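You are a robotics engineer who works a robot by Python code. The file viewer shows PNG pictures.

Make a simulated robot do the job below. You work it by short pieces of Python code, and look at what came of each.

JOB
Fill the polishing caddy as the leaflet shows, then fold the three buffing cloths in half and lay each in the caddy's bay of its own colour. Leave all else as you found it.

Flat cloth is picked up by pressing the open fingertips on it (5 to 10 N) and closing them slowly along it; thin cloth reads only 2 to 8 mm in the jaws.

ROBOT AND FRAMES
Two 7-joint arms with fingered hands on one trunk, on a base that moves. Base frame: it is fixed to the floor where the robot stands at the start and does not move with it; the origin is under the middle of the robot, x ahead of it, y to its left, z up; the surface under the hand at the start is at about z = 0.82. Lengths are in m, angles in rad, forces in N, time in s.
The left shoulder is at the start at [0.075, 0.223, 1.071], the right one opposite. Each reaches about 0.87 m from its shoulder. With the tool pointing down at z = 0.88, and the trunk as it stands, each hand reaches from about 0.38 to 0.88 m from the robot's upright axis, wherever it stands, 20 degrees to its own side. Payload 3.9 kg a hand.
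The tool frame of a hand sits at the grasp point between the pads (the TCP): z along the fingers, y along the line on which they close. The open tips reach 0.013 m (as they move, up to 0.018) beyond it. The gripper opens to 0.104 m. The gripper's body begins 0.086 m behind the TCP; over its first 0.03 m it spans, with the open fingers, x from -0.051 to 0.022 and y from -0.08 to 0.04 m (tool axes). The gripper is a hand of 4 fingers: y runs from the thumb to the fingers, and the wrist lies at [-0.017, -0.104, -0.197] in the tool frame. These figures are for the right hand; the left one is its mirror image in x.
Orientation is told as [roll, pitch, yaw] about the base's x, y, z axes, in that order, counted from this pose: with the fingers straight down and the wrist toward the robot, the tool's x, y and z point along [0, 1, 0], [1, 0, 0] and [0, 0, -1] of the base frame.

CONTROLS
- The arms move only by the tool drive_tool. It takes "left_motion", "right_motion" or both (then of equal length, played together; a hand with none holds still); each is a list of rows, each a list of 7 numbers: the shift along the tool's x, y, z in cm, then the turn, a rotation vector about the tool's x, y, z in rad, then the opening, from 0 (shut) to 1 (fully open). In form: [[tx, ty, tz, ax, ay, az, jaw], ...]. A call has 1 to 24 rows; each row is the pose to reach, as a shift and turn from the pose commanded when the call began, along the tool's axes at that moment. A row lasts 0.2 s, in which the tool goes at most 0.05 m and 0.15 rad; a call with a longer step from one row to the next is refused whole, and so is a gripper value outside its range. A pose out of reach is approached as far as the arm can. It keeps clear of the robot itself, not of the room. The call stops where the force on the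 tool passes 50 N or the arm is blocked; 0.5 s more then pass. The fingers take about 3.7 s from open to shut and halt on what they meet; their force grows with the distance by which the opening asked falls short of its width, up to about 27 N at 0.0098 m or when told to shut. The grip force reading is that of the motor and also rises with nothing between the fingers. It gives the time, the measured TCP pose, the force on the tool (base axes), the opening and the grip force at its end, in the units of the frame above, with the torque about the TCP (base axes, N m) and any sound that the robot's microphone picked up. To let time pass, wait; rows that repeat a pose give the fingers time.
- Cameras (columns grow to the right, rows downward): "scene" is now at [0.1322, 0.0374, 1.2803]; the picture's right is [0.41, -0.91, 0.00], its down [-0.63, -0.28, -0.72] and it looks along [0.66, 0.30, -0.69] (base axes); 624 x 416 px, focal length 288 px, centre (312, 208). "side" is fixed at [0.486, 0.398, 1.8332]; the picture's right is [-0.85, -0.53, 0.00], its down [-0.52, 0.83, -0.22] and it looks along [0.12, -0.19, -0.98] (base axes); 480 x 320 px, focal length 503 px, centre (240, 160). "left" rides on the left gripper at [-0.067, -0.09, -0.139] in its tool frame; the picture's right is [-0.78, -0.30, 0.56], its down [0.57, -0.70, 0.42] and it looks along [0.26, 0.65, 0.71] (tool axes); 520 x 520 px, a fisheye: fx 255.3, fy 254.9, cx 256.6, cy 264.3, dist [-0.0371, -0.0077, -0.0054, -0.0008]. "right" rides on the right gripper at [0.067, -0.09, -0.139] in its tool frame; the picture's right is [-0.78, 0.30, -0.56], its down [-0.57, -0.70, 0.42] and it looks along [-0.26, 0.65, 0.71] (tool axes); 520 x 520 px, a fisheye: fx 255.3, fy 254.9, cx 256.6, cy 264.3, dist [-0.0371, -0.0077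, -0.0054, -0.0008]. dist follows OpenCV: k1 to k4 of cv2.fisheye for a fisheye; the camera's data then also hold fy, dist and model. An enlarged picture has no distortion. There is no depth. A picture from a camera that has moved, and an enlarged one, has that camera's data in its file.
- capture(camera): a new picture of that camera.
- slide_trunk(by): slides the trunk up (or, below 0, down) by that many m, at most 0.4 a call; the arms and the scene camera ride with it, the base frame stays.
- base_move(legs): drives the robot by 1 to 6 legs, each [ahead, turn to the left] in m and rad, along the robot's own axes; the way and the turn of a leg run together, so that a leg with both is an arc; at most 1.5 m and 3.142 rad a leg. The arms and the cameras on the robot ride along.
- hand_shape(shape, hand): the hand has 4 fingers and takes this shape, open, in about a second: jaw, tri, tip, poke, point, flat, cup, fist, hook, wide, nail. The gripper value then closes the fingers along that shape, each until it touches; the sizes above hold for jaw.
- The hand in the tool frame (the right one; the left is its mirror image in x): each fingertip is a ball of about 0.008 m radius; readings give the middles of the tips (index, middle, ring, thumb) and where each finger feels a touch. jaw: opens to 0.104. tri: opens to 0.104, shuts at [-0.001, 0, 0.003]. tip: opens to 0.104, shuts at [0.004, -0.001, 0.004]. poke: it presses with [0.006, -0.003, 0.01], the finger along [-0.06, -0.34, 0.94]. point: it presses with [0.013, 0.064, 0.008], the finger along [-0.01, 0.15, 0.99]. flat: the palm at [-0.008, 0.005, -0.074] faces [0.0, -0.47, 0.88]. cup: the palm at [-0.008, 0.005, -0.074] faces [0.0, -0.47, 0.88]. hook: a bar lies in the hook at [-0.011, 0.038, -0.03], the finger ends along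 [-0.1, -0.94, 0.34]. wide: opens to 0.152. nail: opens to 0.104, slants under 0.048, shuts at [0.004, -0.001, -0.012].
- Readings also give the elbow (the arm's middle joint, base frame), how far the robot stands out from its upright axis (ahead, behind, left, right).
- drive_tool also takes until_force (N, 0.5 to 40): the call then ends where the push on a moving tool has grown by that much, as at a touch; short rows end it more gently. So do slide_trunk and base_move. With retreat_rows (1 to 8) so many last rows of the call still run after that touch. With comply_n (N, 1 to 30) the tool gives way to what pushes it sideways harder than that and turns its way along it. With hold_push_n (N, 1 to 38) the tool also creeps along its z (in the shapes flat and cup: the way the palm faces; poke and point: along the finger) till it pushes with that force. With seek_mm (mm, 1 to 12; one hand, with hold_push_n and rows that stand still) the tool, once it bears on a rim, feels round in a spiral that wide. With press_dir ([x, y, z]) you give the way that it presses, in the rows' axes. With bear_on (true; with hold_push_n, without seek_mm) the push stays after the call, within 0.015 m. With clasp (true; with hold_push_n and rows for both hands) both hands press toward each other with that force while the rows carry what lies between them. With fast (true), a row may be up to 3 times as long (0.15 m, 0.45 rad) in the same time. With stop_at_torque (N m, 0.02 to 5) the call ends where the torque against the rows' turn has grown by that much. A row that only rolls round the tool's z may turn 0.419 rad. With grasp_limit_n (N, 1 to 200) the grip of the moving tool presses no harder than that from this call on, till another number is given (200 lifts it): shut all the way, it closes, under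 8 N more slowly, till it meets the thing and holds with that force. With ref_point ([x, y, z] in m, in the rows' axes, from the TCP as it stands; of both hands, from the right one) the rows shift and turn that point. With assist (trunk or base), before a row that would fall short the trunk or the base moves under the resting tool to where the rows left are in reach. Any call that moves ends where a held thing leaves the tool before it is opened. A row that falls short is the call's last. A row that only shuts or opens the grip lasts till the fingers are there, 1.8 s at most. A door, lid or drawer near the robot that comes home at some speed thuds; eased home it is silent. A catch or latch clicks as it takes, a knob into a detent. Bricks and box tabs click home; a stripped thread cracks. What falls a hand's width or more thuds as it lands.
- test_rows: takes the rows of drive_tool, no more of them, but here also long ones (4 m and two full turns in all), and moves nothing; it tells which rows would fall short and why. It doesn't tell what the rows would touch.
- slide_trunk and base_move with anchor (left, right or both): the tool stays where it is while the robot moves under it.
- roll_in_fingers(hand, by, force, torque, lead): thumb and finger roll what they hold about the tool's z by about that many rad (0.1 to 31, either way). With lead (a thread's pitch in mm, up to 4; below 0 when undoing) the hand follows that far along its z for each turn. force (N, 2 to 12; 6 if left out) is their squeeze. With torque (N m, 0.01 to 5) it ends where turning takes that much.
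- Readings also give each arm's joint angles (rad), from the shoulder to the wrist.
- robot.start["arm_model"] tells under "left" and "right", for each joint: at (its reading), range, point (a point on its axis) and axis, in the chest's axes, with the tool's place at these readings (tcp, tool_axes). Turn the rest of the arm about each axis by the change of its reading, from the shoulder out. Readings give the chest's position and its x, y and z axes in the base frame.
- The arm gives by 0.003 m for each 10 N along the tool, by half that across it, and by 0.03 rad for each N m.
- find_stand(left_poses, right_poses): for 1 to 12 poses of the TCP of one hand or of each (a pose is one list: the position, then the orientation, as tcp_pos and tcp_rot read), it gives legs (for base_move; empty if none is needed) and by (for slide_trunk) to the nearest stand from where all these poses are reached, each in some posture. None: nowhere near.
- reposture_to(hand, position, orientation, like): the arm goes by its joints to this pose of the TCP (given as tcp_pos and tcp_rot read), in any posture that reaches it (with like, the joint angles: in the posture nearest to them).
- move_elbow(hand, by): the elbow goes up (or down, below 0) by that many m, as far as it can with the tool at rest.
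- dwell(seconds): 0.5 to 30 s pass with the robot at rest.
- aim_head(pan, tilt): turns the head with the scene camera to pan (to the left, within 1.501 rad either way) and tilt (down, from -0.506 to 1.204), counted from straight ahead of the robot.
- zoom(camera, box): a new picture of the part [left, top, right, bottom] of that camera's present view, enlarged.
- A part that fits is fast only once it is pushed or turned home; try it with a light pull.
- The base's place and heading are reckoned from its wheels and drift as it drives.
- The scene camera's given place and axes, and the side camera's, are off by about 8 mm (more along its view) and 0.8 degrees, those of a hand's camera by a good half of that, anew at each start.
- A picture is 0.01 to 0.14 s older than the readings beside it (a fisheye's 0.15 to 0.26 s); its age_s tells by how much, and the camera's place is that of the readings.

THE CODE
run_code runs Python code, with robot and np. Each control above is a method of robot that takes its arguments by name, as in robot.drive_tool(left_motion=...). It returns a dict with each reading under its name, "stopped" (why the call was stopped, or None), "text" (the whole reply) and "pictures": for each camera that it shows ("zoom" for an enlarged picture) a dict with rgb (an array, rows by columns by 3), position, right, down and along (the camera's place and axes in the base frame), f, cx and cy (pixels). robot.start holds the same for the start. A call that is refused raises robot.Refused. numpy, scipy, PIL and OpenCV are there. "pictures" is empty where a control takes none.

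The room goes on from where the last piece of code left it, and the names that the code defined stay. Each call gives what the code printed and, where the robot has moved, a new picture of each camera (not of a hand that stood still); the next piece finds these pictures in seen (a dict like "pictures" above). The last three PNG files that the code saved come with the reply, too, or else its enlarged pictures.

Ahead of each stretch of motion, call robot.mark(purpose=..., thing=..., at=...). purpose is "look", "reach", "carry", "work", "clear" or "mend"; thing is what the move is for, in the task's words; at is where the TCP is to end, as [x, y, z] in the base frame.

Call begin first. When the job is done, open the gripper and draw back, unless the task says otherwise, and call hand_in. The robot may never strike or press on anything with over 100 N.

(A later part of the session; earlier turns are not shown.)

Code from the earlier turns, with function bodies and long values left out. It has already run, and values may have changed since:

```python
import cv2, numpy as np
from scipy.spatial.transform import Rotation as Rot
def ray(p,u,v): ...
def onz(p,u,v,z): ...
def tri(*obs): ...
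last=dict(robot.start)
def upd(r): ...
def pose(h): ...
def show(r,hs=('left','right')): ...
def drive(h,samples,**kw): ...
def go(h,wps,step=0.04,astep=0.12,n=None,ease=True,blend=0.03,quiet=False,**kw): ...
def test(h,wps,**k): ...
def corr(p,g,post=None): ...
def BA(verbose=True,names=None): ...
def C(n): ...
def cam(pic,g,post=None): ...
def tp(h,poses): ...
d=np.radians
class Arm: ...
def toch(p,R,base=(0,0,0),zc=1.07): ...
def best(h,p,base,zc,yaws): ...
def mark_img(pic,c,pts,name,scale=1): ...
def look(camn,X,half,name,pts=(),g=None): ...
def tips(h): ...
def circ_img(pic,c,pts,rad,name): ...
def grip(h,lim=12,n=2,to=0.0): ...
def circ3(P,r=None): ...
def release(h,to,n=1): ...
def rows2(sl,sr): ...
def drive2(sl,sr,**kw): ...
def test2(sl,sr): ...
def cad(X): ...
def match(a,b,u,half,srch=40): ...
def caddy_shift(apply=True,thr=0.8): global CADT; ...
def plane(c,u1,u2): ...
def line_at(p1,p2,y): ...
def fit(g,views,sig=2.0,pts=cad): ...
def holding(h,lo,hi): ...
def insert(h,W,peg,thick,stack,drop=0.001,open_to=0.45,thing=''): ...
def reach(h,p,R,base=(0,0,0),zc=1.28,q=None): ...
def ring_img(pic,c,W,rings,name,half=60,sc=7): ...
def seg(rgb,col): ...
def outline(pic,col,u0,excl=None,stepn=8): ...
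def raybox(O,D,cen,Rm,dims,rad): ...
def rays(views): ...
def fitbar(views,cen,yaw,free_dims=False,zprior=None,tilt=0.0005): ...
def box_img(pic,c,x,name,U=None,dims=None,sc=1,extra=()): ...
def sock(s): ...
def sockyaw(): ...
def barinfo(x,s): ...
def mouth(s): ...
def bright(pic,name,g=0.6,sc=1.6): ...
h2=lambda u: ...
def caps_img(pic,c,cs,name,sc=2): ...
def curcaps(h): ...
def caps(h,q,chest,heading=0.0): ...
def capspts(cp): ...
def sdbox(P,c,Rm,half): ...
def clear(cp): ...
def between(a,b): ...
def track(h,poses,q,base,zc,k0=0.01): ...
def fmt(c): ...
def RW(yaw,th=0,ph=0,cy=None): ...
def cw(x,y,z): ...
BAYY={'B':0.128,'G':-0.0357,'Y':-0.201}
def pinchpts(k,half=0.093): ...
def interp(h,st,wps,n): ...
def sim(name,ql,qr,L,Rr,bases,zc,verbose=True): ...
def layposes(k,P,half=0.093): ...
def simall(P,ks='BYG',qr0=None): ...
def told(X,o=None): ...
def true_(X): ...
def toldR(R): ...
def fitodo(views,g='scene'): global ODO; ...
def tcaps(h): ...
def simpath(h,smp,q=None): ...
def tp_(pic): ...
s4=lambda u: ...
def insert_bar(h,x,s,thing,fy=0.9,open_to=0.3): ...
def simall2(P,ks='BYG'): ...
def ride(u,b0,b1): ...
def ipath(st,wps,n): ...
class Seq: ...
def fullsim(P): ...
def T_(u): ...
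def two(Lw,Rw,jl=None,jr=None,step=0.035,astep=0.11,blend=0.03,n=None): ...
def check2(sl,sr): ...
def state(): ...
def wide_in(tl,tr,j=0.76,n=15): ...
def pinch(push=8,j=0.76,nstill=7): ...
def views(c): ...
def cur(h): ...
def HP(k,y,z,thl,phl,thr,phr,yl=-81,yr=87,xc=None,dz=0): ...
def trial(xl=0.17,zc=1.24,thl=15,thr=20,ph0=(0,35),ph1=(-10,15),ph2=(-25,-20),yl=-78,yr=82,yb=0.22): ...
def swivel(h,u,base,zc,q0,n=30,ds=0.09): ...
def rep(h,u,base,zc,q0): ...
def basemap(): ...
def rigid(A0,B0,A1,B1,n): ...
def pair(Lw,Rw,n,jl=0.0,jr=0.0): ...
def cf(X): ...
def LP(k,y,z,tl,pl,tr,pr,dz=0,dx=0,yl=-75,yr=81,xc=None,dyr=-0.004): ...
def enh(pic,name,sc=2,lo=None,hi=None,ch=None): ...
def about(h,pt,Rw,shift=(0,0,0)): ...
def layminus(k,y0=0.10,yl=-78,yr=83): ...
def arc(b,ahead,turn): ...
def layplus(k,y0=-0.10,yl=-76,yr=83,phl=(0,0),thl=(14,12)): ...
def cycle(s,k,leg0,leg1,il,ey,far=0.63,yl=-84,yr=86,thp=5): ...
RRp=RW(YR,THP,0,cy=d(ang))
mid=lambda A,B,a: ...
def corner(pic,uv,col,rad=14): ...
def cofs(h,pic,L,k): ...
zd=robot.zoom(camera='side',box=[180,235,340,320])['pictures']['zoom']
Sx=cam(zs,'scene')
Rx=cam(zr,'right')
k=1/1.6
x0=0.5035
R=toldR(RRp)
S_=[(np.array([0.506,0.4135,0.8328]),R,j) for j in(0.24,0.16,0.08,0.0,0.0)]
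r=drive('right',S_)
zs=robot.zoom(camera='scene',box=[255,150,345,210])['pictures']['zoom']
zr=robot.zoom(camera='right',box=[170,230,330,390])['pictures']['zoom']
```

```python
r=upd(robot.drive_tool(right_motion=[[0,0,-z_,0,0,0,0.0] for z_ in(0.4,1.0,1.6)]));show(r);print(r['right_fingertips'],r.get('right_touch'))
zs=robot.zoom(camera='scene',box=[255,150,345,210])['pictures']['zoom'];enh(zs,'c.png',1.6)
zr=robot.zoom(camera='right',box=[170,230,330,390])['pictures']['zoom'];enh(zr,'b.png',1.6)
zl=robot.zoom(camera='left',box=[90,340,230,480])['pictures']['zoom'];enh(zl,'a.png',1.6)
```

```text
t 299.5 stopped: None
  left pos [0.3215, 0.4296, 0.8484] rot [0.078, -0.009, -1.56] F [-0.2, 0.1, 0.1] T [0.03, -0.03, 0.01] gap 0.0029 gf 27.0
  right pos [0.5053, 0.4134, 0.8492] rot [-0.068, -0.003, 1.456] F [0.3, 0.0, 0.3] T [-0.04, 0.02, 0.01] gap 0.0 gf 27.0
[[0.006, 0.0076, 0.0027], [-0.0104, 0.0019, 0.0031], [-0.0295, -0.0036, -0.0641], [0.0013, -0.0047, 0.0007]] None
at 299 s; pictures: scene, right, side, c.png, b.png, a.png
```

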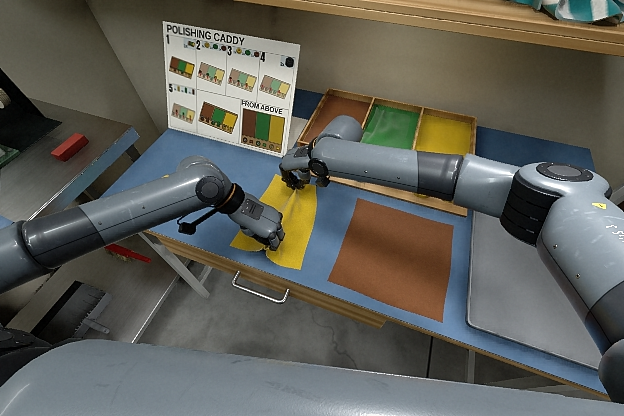

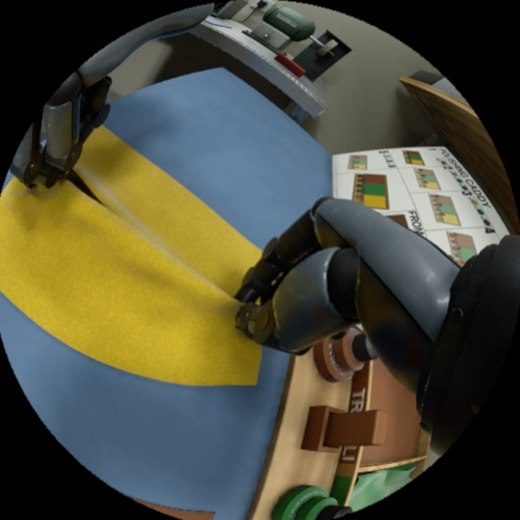

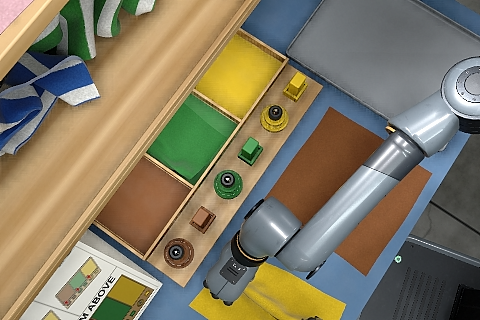

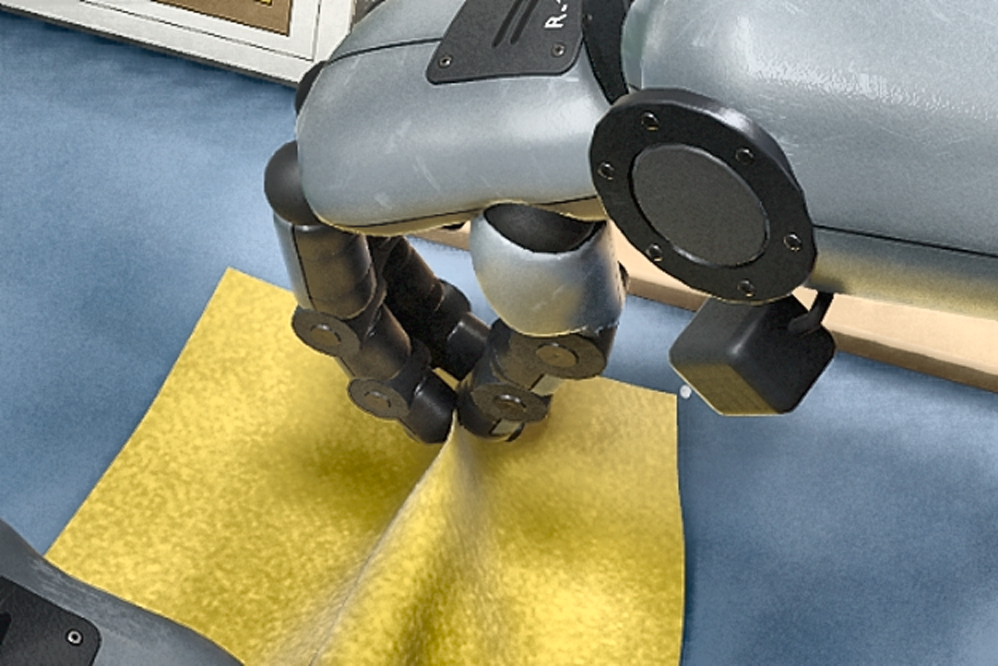

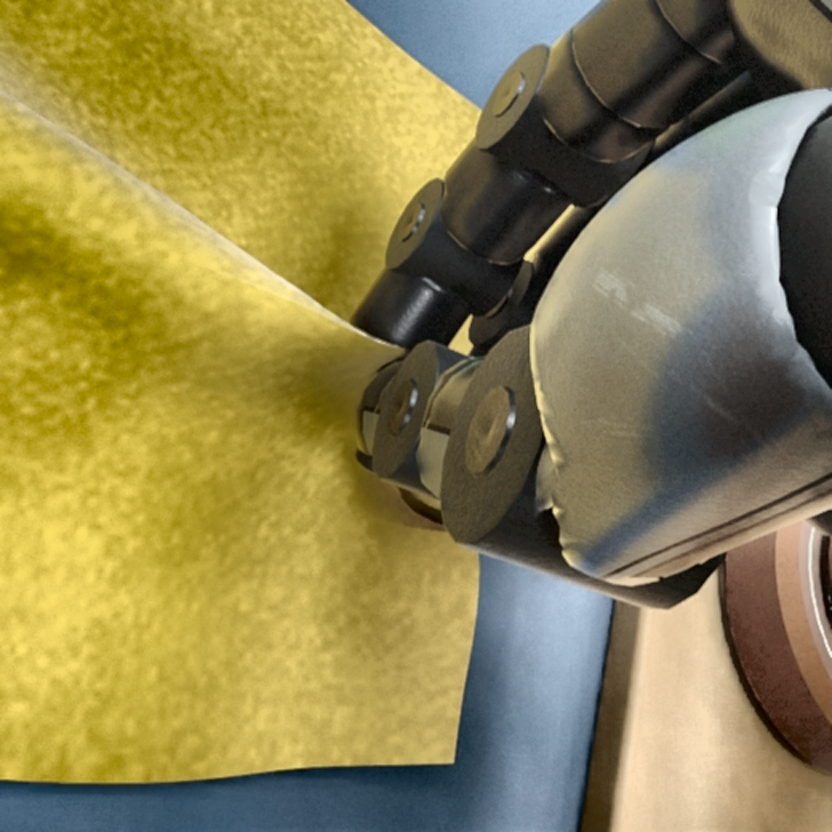

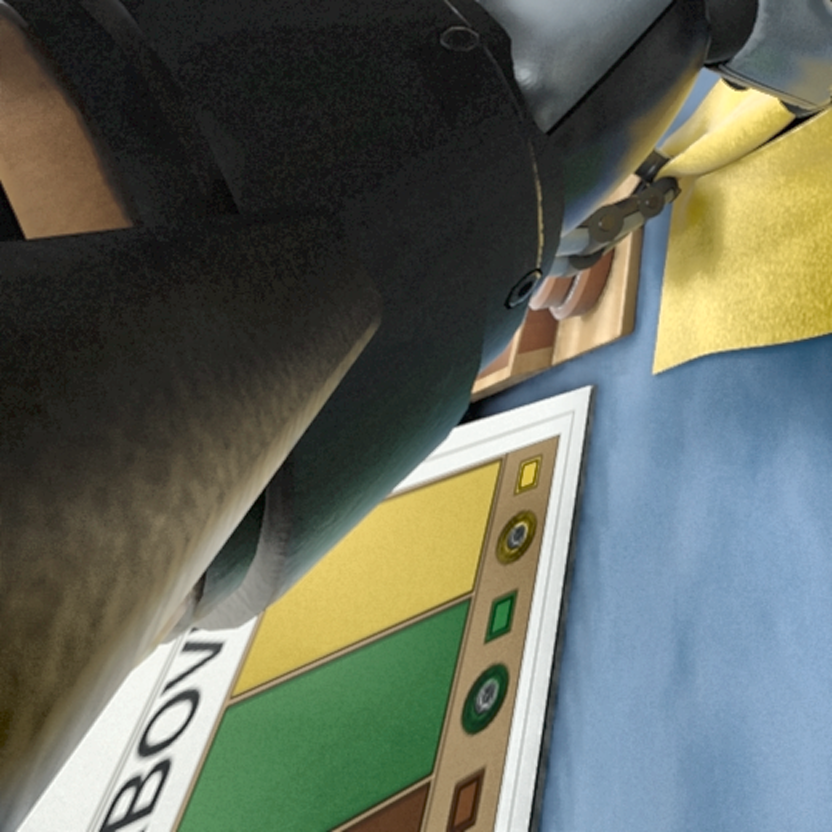

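```python
def Rcl(yaw_add): return Rot.from_euler('z',d(yaw_add)).as_matrix()@toldR(RRp)
wp=[(np.array([0.503,0.385,0.848]),Rcl(-4),0.0),(np.array([0.493,0.343,0.843]),Rcl(-12),0.0)]
robot.mark(purpose='mend',thing='yellow buffing cloth',at=[0.493,0.343,0.843])
r=go('right',wp,step=0.014);print(r['left_force'])
zs=robot.zoom(camera='scene',box=[255,150,360,220])['pictures']['zoom'];enh(zs,'c.png',1.6)
zr=robot.zoom(camera='right',box=[110,170,340,400])['pictures']['zoom'];enh(zr,'b.png',1.6)
zd=robot.zoom(camera='side',box=[180,215,340,320])['pictures']['zoom'];enh(zd,'a.png',2.2)
```

```text
t 301.2 stopped: None
  right pos [0.493, 0.3418, 0.8421] rot [-0.068, -0.007, 1.25] F [0.2, 0.3, 0.8] T [-0.07, 0.05, 0.03] gap 0.0 gf 27.2
[-0.2, 0.1, 0.0]
at 301 s; pictures: scene, right, side, c.png, b.png, a.png
```

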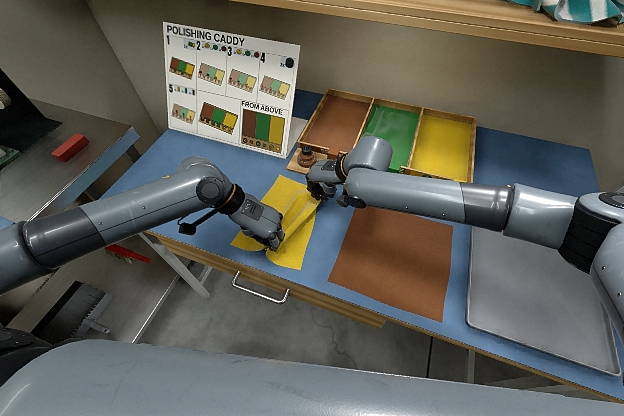

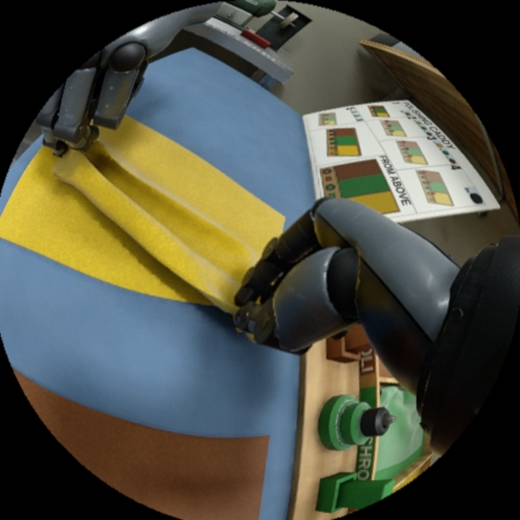

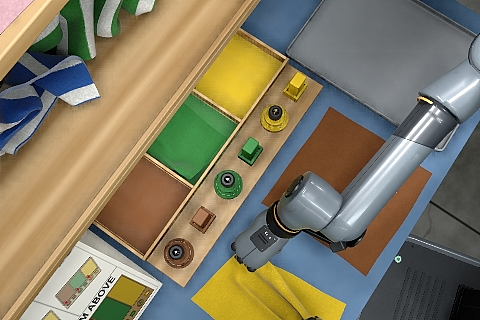

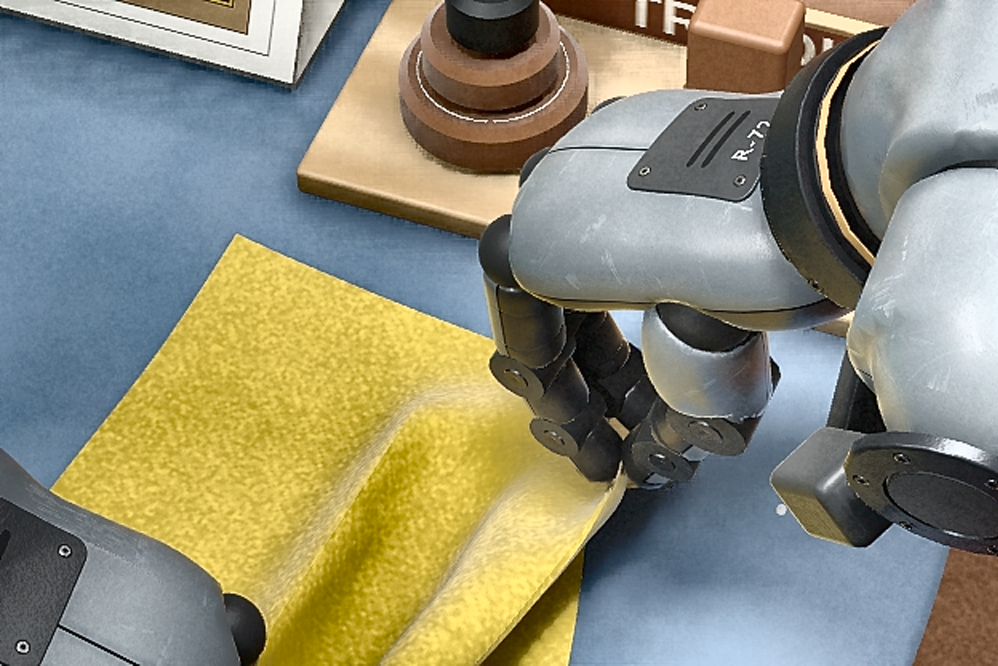

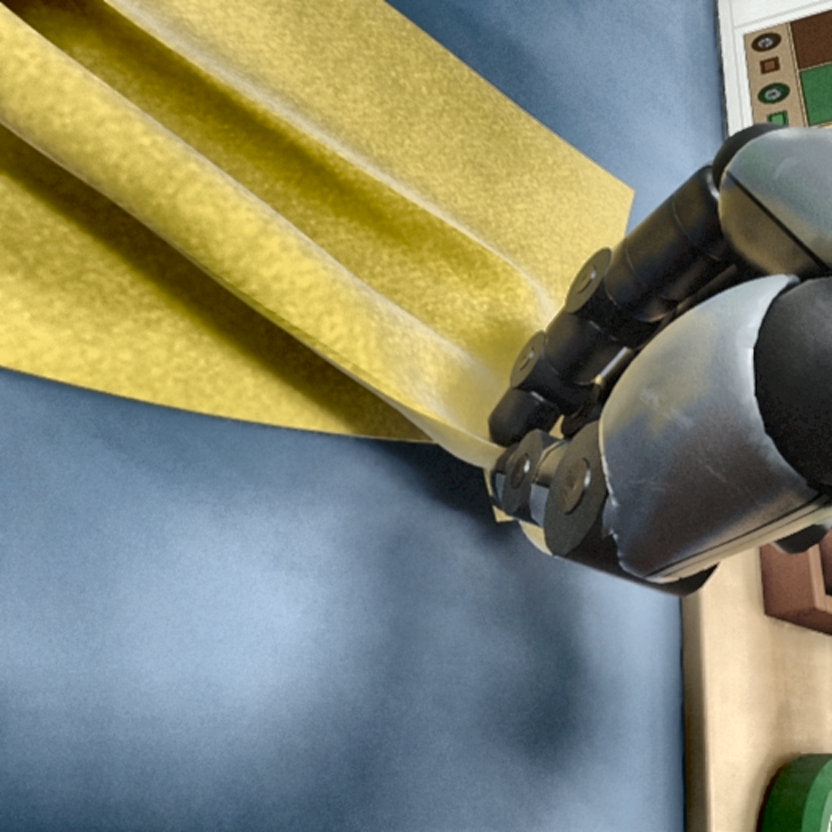

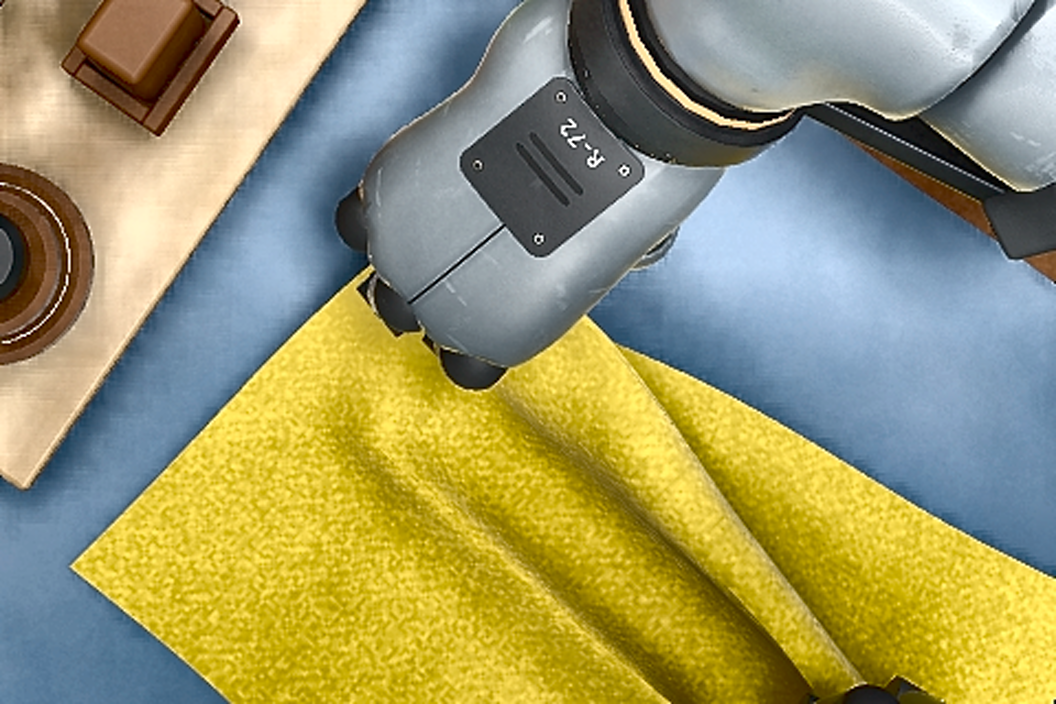

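```python
Sx=cam(zs,'scene');k=1/1.6;FLp=onz(Sx,237*k,235*k,0.82);print('FL',FLp,np.linalg.norm(FLp-pose('right')[0]),np.linalg.norm(pose('left')[0]-pose('right')[0]))
Lc,Rc_=cur('left'),cur('right');print(Lc[0],Rc_[0])
RLh=RW(-84,6,0);RRh=RW(85,8,6)
Lw=[(Lc[0]+[0.002,-0.005,0.04],Lc[1]),(np.array([0.335,0.405,0.99]),RLh)]
Rw=[(Rc_[0]+[0.002,0.018,0.05],mid(Rc_[1],RRh,0.4)),(np.array([0.515,0.392,0.99]),RRh)]
sl,sr=pair(Lw,Rw,10)
print([round(np.linalg.norm(a[0]-b[0]),4) for a,b in zip(sl,sr)])
if check2(sl,sr):
    robot.mark(purpose='work',thing='yellow buffing cloth (fold in half)',at=list(np.round(sr[-1][0],3)))
    drive2(sl,sr);state()
    c=(np.array(last['left_tcp_pos'])+np.array(last['right_tcp_pos']))/2-[0,0,0.05]
    zs=look('scene',c,62,'c.png');enh(zs,'c.png',1.6)
    zl=robot.zoom(camera='left',box=[130,210,370,450])['pictures']['zoom'];enh(zl,'a.png',1.6)
    zr=robot.zoom(camera='right',box=[60,190,320,450])['pictures']['zoom'];enh(zr,'b.png',1.6)
```

```text
FL [0.5522 0.4897 0.82  ] 0.16081588075741562 0.192722546683049
[0.3153 0.4298 0.8483] [0.4873 0.3431 0.8421]
[np.float64(0.1912), np.float64(0.1884), np.float64(0.1851), np.float64(0.1827), np.float64(0.1813), np.float64(0.1804), np.float64(0.1799), np.float64(0.1799), np.float64(0.1802), np.float64(0.1805)]
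model    err 0.000 0.000 marg 0.21 0.81 Rrow 0.057(palm2)
      [ 0.48  1.22 -0.54  2.3   1.69 -1.15 -0.77] [ 1.24  0.69 -1.28  1.68  1.25 -0.71  0.  ]
10 every row is in reach
t 303.7 stopped: None
  left pos [0.3403, 0.4047, 0.9902] rot [0.103, -0.007, -1.52] F [-0.3, 0.4, -0.1] T [-0.03, -0.05, 0.02] gap 0.0029 gf 27.3
  right pos [0.5203, 0.3916, 0.9903] rot [-0.134, -0.112, 1.435] F [0.1, -0.2, 0.3] T [0.0, 0.01, -0.01] gap 0.0 gf 26.8
L [0.489, 1.225, -0.541, 2.304, 1.688, -1.155, -0.773]  
R [1.248, 0.695, -1.29, 1.684, 1.248, -0.709, 0.012]  (np.float64(0.074), 'palm2', 'cam') [-0.0582, 0.1983, 1.2447]
at 305 s; pictures: scene, right, left, side, c.png, a.png, b.png
```

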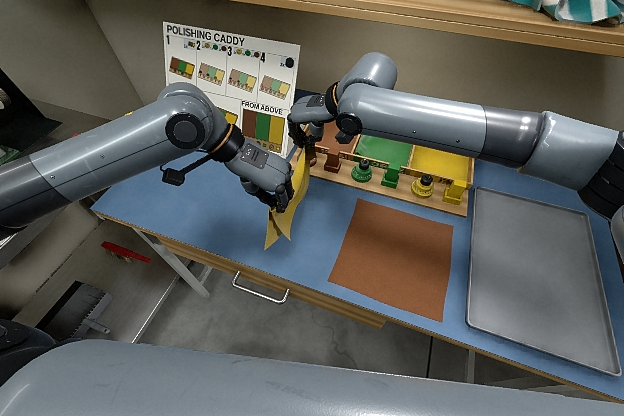

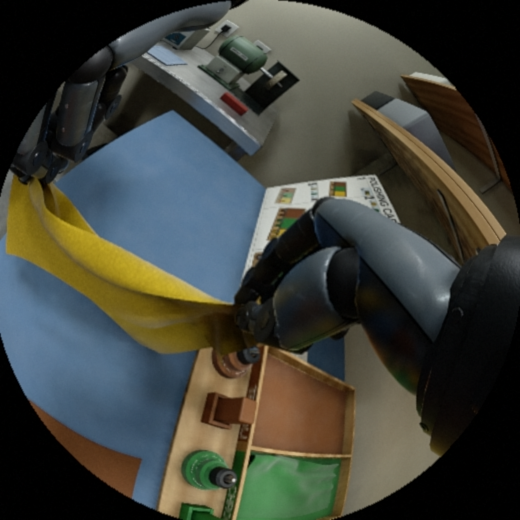

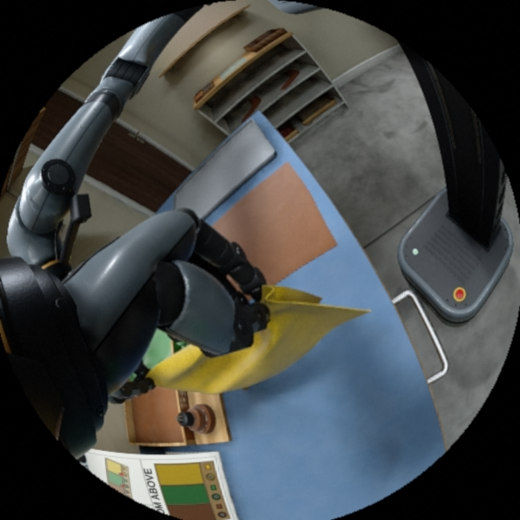

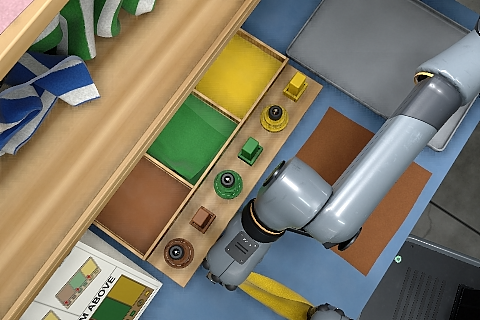

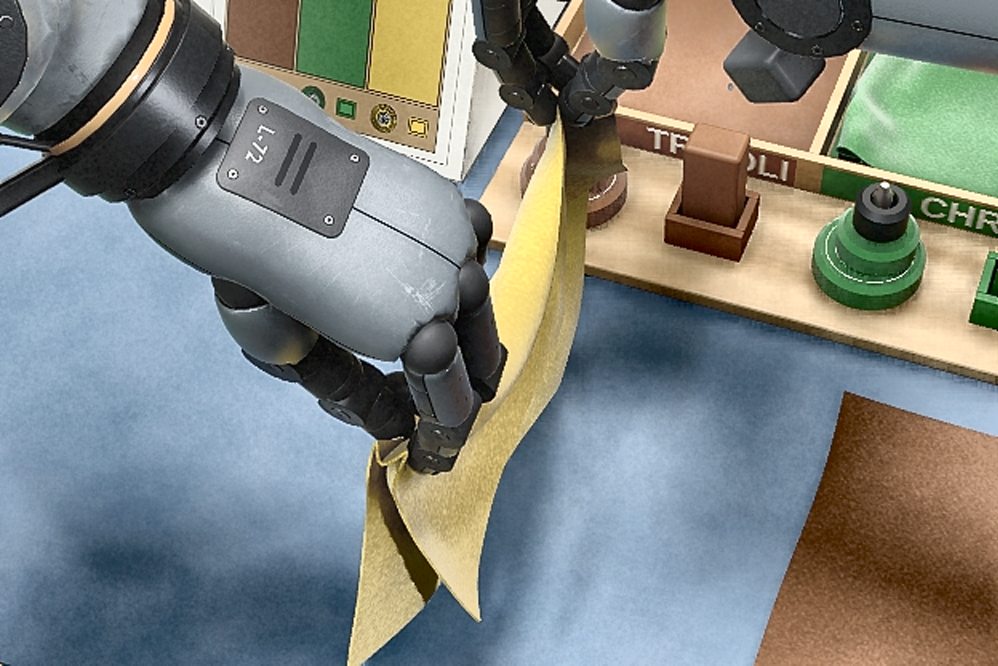

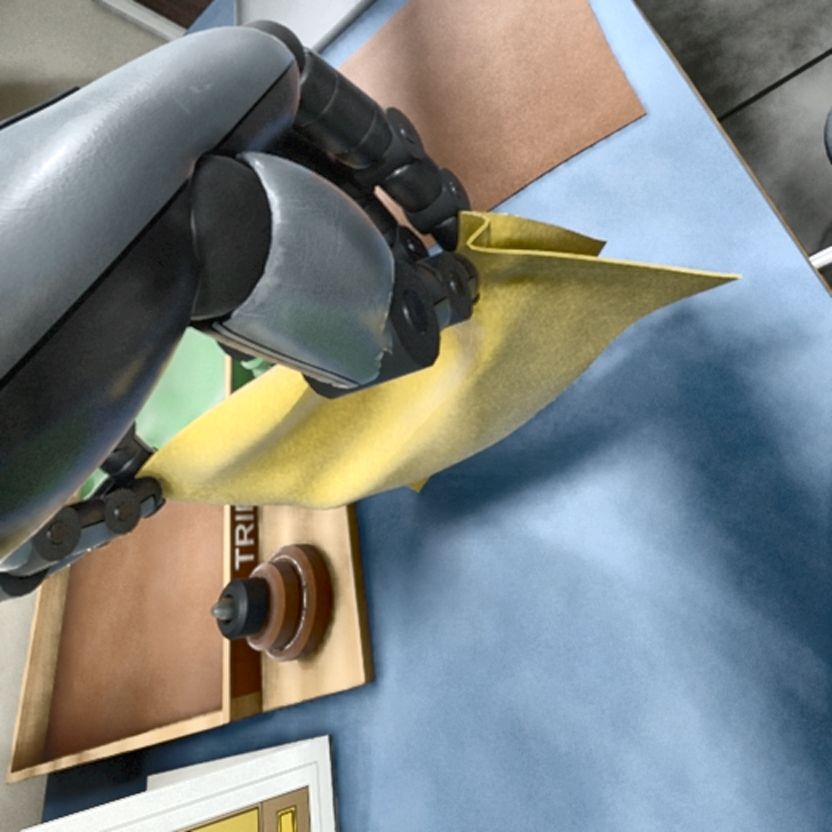

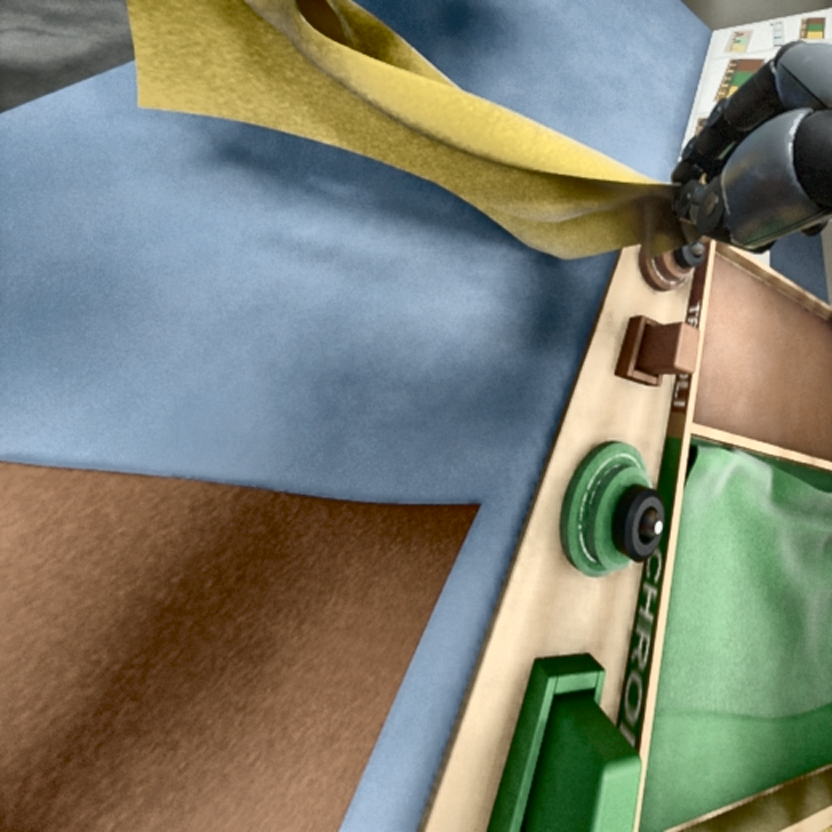

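```python
zs1=robot.zoom(camera='scene',box=[275,125,335,185])['pictures']['zoom'];enh(zs1,'c.png',1.8)
zr1=robot.zoom(camera='right',box=[150,270,290,410])['pictures']['zoom'];enh(zr1,'b.png',1.8)
zl1=robot.zoom(camera='left',box=[130,300,290,440])['pictures']['zoom'];enh(zl1,'a.png',1.8)
k=1/1.6;S=tp_(cam(zs,'scene'));Lq=tp_(cam(zl,'left'));Rq=tp_(cam(zr,'right'))
print(cur('left')[0],cur('right')[0])
print('NL',tri((S,349*k,670*k),(Lq,740*k,277*k)),'NR',tri((S,480*k,620*k),(Lq,606*k,243*k)),tri((S,480*k,620*k),(Rq,139*k,107*k)))
pr=cur('right')[0];o,dd=ray(Lq,420*k,490*k);print([(np.round(o+dd*t,3).tolist(),round(np.linalg.norm(o+dd*t-pr),3)) for t in np.arange(0.24,0.40,0.02)])
```

```text
[0.3343 0.4051 0.9902] [0.5143 0.3931 0.9903]
NL (array([0.2756, 0.4113, 0.9013]), array([0.0001, 0.0001])) NR (array([0.3139, 0.3706, 0.8981]), array([0.0008, 0.0008])) (array([0.3142, 0.3692, 0.8948]), array([0.0023, 0.0023]))
[([0.399, 0.44, 0.951], np.float64(0.131)), ([0.411, 0.435, 0.936], np.float64(0.124)), ([0.424, 0.431, 0.921], np.float64(0.12)), ([0.436, 0.427, 0.906], np.float64(0.119)), ([0.449, 0.422, 0.891], np.float64(0.122)), ([0.462, 0.418, 0.876], np.float64(0.128)), ([0.474, 0.413, 0.861], np.float64(0.136)), ([0.487, 0.409, 0.847], np.float64(0.147)), ([0.499, 0.405, 0.832], np.float64(0.16))]
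at 305 s; pictures: c.png, b.png, a.png
```

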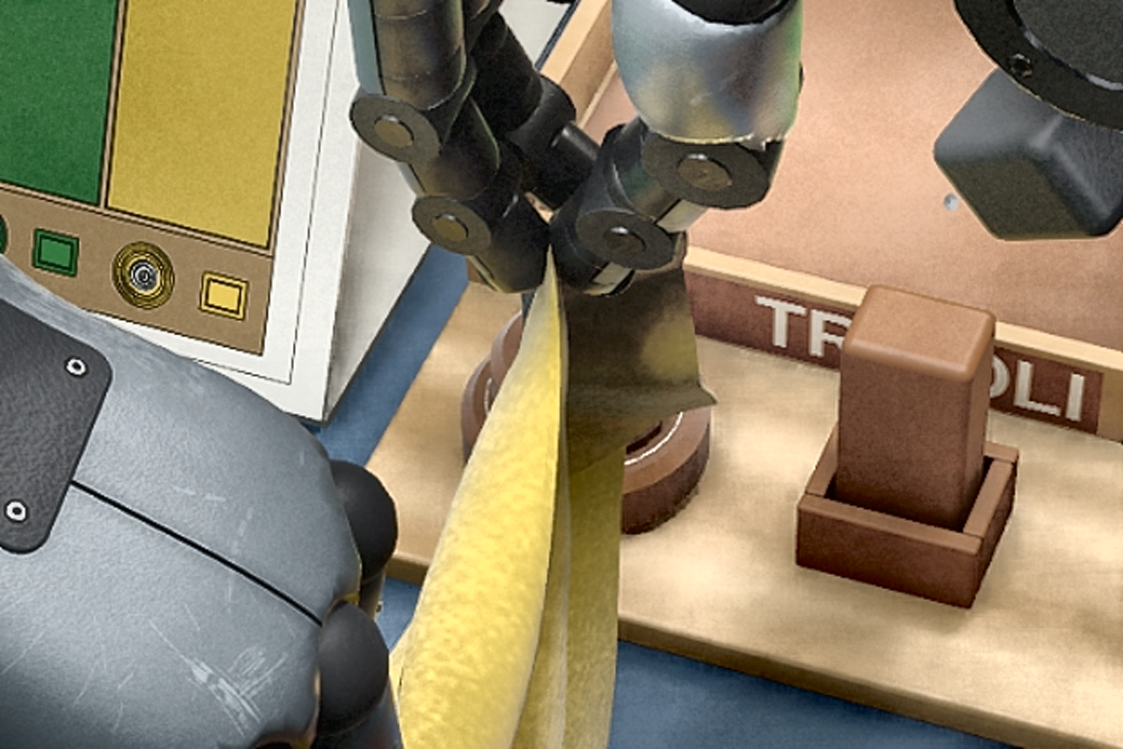

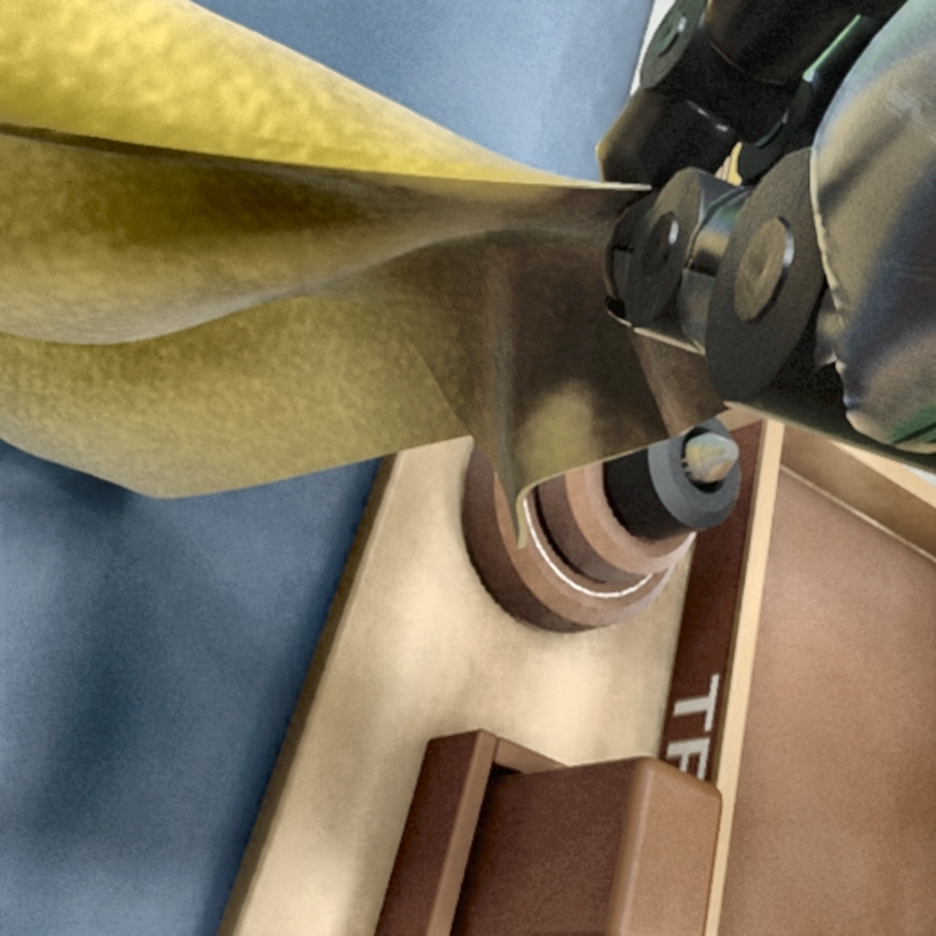

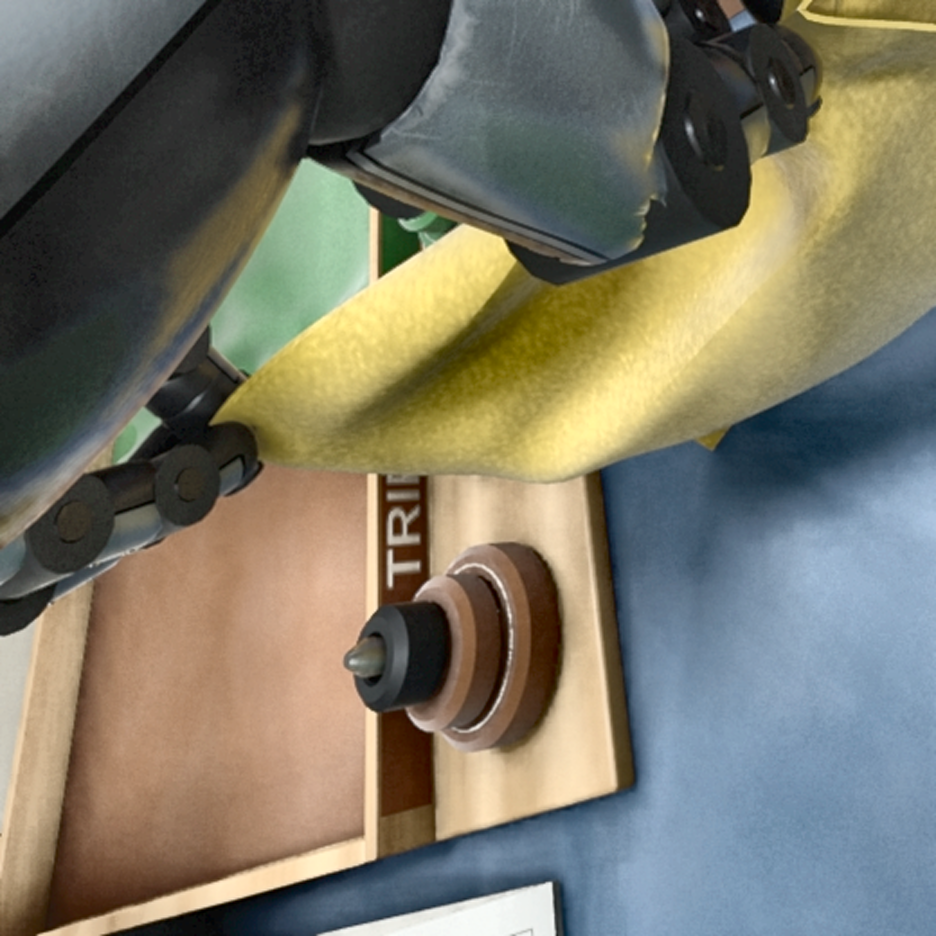

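```python
print(last['t'], last['left_finger_gap'], last['right_grasp_force'])
k=1/1.8;S1=tp_(cam(zs1,'scene'));R1=tp_(cam(zr1,'right'))
FRc=tri((S1,717*k,405*k),(R1,523*k,545*k));print('FR',FRc,np.linalg.norm(FRc[0]-cur('right')[0]))
o=tri((R1,165*k,497*k),(tp_(cam(zl1,'left')),712*k,450*k));print('FL?',o,np.linalg.norm(o[0]-cur('right')[0]))
XC=(0.098,0.278)
b=(0.175,0.205,-0.08)
for ph in(35,48,60):
    for th in(15,28):
        u=LP('Y',-0.066,1.02,15,-5,th,ph,0,0,-78,83,XC,0)
        print(ph,th,rep('right',u[1],b,1.244,np.array([0.66,0.69,-0.48,1.26,1.92,-0.86,-1.37])))
for th,ph in((12,-8),(18,-8),(18,0)):
    u=LP('Y',-0.066,0.962,th,ph,15,35,0,0,-78,83,XC,0);print('L',th,ph,rep('left',u[0],b,1.244,np.array([0.86,0.53,-1.1,1.84,0.88,-0.93,-0.2])))
```

```text
303.7 0.0029 26.8
FR (array([0.5406, 0.3763, 0.9267]), array([0.0008, 0.0008])) 0.07080769482131749
FL? (array([0.5215, 0.3992, 0.8099]), array([0.002, 0.002])) 0.18061911026571578
35 15 -0.19/1.22:+10 -0.19/1.19:+9 -0.19/1.17:+8 -0.18/1.15:+7 -0.16/1.12:+6 -0.13/1.10:+6 -0.10/1.10:+6 -0.07/1.10:+7 -0.05/1.11:+3 -0.03/1.13:-4 -0.02/1.15:-12
35 28 -0.23/1.20:+9 -0.23/1.17:+6 -0.22/1.14:+4 -0.21/1.11:+3 -0.17/1.08:+3 -0.14/1.06:+3 -0.10/1.05:+3 -0.06/1.05:+3 -0.03/1.06:+4 0.00/1.09:+5 0.02/1.11:+2
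48 15 -0.17/1.18:+52 -0.17/1.16:+55 -0.16/1.15:+54 -0.15/1.12:+54 -0.13/1.11:+53 -0.11/1.11:+53 -0.09/1.11:+47 -0.07/1.12:+39 -0.06/1.14:+29 -0.05/1.16:+13 -0.06/1.17:-4
48 28 -0.22/1.15:+57 -0.21/1.13:+54 -0.20/1.10:+53 -0.17/1.07:+51 -0.14/1.06:+51 -0.10/1.05:+51 -0.07/1.05:+51 -0.04/1.06:+51 -0.01/1.08:+49 0.00/1.11:+41 0.01/1.14:+31
60 15 
60 28 -0.19/1.12:+90 -0.18/1.10:+90 -0.16/1.08:+90 -0.13/1.06:+90 -0.10/1.05:+90 -0.07/1.05:+90 -0.05/1.06:+90 -0.03/1.08:+82 -0.01/1.11:+70 -0.01/1.13:+50
L 12 -8 0.41/1.32:+8 0.42/1.31:+6 0.43/1.30:+4 0.44/1.28:+4 0.45/1.25:+5 0.46/1.21:+5 0.46/1.16:+7 0.46/1.11:+8 0.43/1.05:+10 0.40/1.02:+11 0.35/1.00:+13 0.31/1.00:+14
L 18 -8 0.41/1.33:+14 0.42/1.32:+24 0.43/1.30:+21 0.44/1.27:+19 0.46/1.24:+19 0.47/1.20:+18 0.47/1.15:+19 0.46/1.10:+20 0.43/1.04:+21 0.40/1.01:+23 0.36/0.99:+25 0.31/0.99:+27
L 18 0 0.36/1.37:+15 0.37/1.36:+12 0.39/1.34:+9 0.41/1.31:+7 0.43/1.27:+6 0.44/1.23:+6 0.45/1.17:+6 0.44/1.12:+6 0.42/1.06:+7 0.39/1.03:+9 0.35/1.01:+10 0.30/1.00:+12
at 305 s; pictures: none, as the robot has not moved
```

```python
def YP(yl_,zl_,tl,pl,yr_,zr_,tr,pr,dx=0,k='Y',xc=(0.098,0.278),wl=-80,wr=84):
    return (cw(xc[0]+dx,BAYY[k]+yl_,zl_),RW(wl,tl,pl)),(cw(xc[1]+dx,BAYY[k]+yr_-0.004,zr_),RW(wr,tr,pr))
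bm=basemap();turn=-0.044-bm[2];b1=(bm[0],bm[1],-0.044);b2=arc(b1,0.235,0);print(bm,turn,b2)
e=YP(-0.075,0.993,16,-6,-0.072,1.038,22,46,-0.088)
cl=ride(e[0],b2,bm);cr=ride(e[1],b2,bm);print(cl[0],cr[0],np.linalg.norm(cl[0]-cr[0]))
insY=[YP(-0.072,0.985,19,-8,-0.069,1.035,23,47,-0.04),YP(-0.066,0.962,20,-8,-0.064,1.02,23,46),YP(-0.066,0.937,16,-8,-0.064,0.999,22,42)]
layY=[YP(-0.05,0.924,15,-9,-0.048,0.984,21,38),YP(-0.025,0.910,14,-10,-0.02,0.962,20,32),YP(0.0,0.890,12,-11,0.008,0.932,19,24),YP(0.018,0.870,11,-12,0.026,0.897,17,14),YP(0.030,0.853,10,-12,0.030,0.858,15,5)]
s=Seq(last['chest position'][2]);Lw,Rw=rigid(s.L,s.R,cl,cr,6)
s.arms('carry',Lw,Rw,10);s.q();s.base('turn',b1);s.base('fwd',b2)
s.arms('in',[u[0] for u in insY],[u[1] for u in insY],8);s.q()
s.arms('lay',[u[0] for u in layY],[u[1] for u in layY],10);s.q()
sl,sr=pair(Lw,Rw,12);print([round(np.linalg.norm(a[0]-b[0]),4) for a,b in zip(sl,sr)]);ok=check2(sl,sr)
```

```text
(np.float64(-0.06391862070579571), np.float64(0.19495171206345957), np.float64(0.1938915593315842)) -0.23789155933158418 (np.float64(0.17085393599194265), np.float64(0.18461504811384685), -0.044)
[0.3988 0.1063 0.993 ] [0.5756 0.1399 1.038 ] 0.18554244797350286
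carry    err 0.000 0.000 marg 0.17 0.47 
       [ 0.8   0.38 -1.11  2.05  0.56 -1.12  0.14] [ 0.44  0.96 -0.28  1.56  2.4  -0.94 -1.49]
turn     err 0.000 0.000 marg 0.47 0.50 
fwd      err 0.000 0.000 marg 0.46 0.64 Rshelf 0.044(j6)
in       err 0.000 0.000 marg 0.50 0.73 Lshelf 0.027(j6) Rshelf 0.044(j6)
       [ 0.84  0.39 -1.1   1.75  0.72 -0.84 -0.05] [ 0.7   0.59 -0.14  1.07  1.97 -1.2  -1.53]
lay      err 0.000 0.000 marg 0.72 0.82 Lshelf 0.046(j6) Lrow 0.039(cam) Lwalls 0.008(thumb) Rshelf 0.022(j6) Rwalls 0.017(thumb)
       [ 0.7   0.63 -1.11  1.76  1.04 -0.62 -0.35] [ 0.88  0.42 -0.65  0.99  1.42 -0.99 -1.25]
[np.float64(0.1806), np.float64(0.181), np.float64(0.1815), np.float64(0.182), np.float64(0.1825), np.float64(0.183), np.float64(0.1835), np.float64(0.184), np.float64(0.1845), np.float64(0.1849), np.float64(0.1853), np.float64(0.1855)]
model    err 0.000 0.000 marg 0.16 0.49 
      [ 0.8   0.37 -1.11  2.05  0.56 -1.12  0.14] [ 0.42  0.95 -0.26  1.57  2.37 -0.96 -1.48]
12 every row is in reach
at 305 s; pictures: scene, side
```

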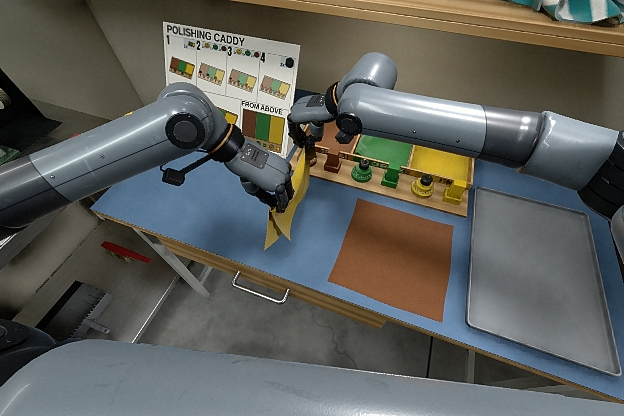

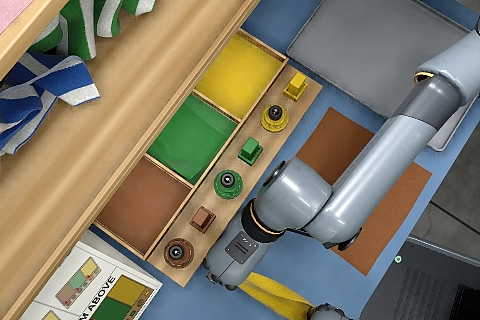

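```python
e=YP(-0.075,0.995,14,-6,-0.072,1.04,22,46,-0.128)
cl=ride(e[0],b2,bm);cr=ride(e[1],b2,bm);print(cl[0],cr[0])
Lc,Rc_=cur('left'),cur('right')
Lw,Rw=rigid(Lc,Rc_,cl,cr,8)
for i,(a,f_z) in enumerate(zip(np.linspace(0,1,9)[1:],(0.55,0.85,1,1,1,1,1,1))):
    pz=Rw[i][0].copy();pz[2]=Rc_[0][2]+(cr[0][2]-Rc_[0][2])*f_z;u=(pz-Lw[i][0])*[1,1,0]
    dist=0.1805+0.005*f_z;hz=np.sqrt(dist**2-(pz[2]-Lw[i][0][2])**2);pz[:2]=(Lw[i][0]+u/np.linalg.norm(u)*hz)[:2];Rw[i]=(pz,Rw[i][1])
sl,sr=pair(Lw,Rw,13);print([round(float(np.linalg.norm(a[0]-b[0])),4) for a,b in zip(sl,sr)])
if check2(sl,sr):
    robot.mark(purpose='carry',thing='yellow buffing cloth',at=list(np.round(sr[-1][0],3)))
    drive2(sl,sr);state();print(last['right_elbow'])
    c=(np.array(last['left_tcp_pos'])+np.array(last['right_tcp_pos']))/2-[0,0,0.07]
    zs=look('scene',c,70,'c.png');enh(zs,'c.png',1.6)
```

```text
[0.3596 0.0986 0.995 ] [0.5364 0.1322 1.04  ]
[0.1808, 0.1823, 0.1838, 0.1849, 0.1854, 0.1855, 0.1855, 0.1855, 0.1855, 0.1855, 0.1855, 0.1855, 0.1855]
model    err 0.000 0.000 marg 0.13 0.46 
      [ 0.76  0.37 -1.14  2.14  0.52 -1.18  0.21] [ 0.28  1.01 -0.19  1.74  2.4  -0.9  -1.47]
13 every row is in reach
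t 308.0 stopped: None
  left pos [0.3651, 0.0973, 0.9962] rot [0.227, -0.147, -1.213] F [0.1, 0.1, 0.3] T [0.05, 0.04, -0.04] gap 0.0007 gf 26.7
  right pos [0.5419, 0.13, 1.0394] rot [-0.272, -0.84, 1.612] F [0.3, 1.3, -1.0] T [0.09, -0.01, 0.03] gap 0.0 gf 26.9
L [0.784, 0.374, -1.147, 2.138, 0.524, -1.178, 0.222]  
R [0.305, 1.059, -0.241, 1.721, 2.473, -0.888, -1.508]  (np.float64(0.082), 'fing', 'cam') [-0.058, 0.1983, 1.2432]
[0.1941, -0.2281, 1.1138]
at 308 s; pictures: scene, right, left, side, c.png
```

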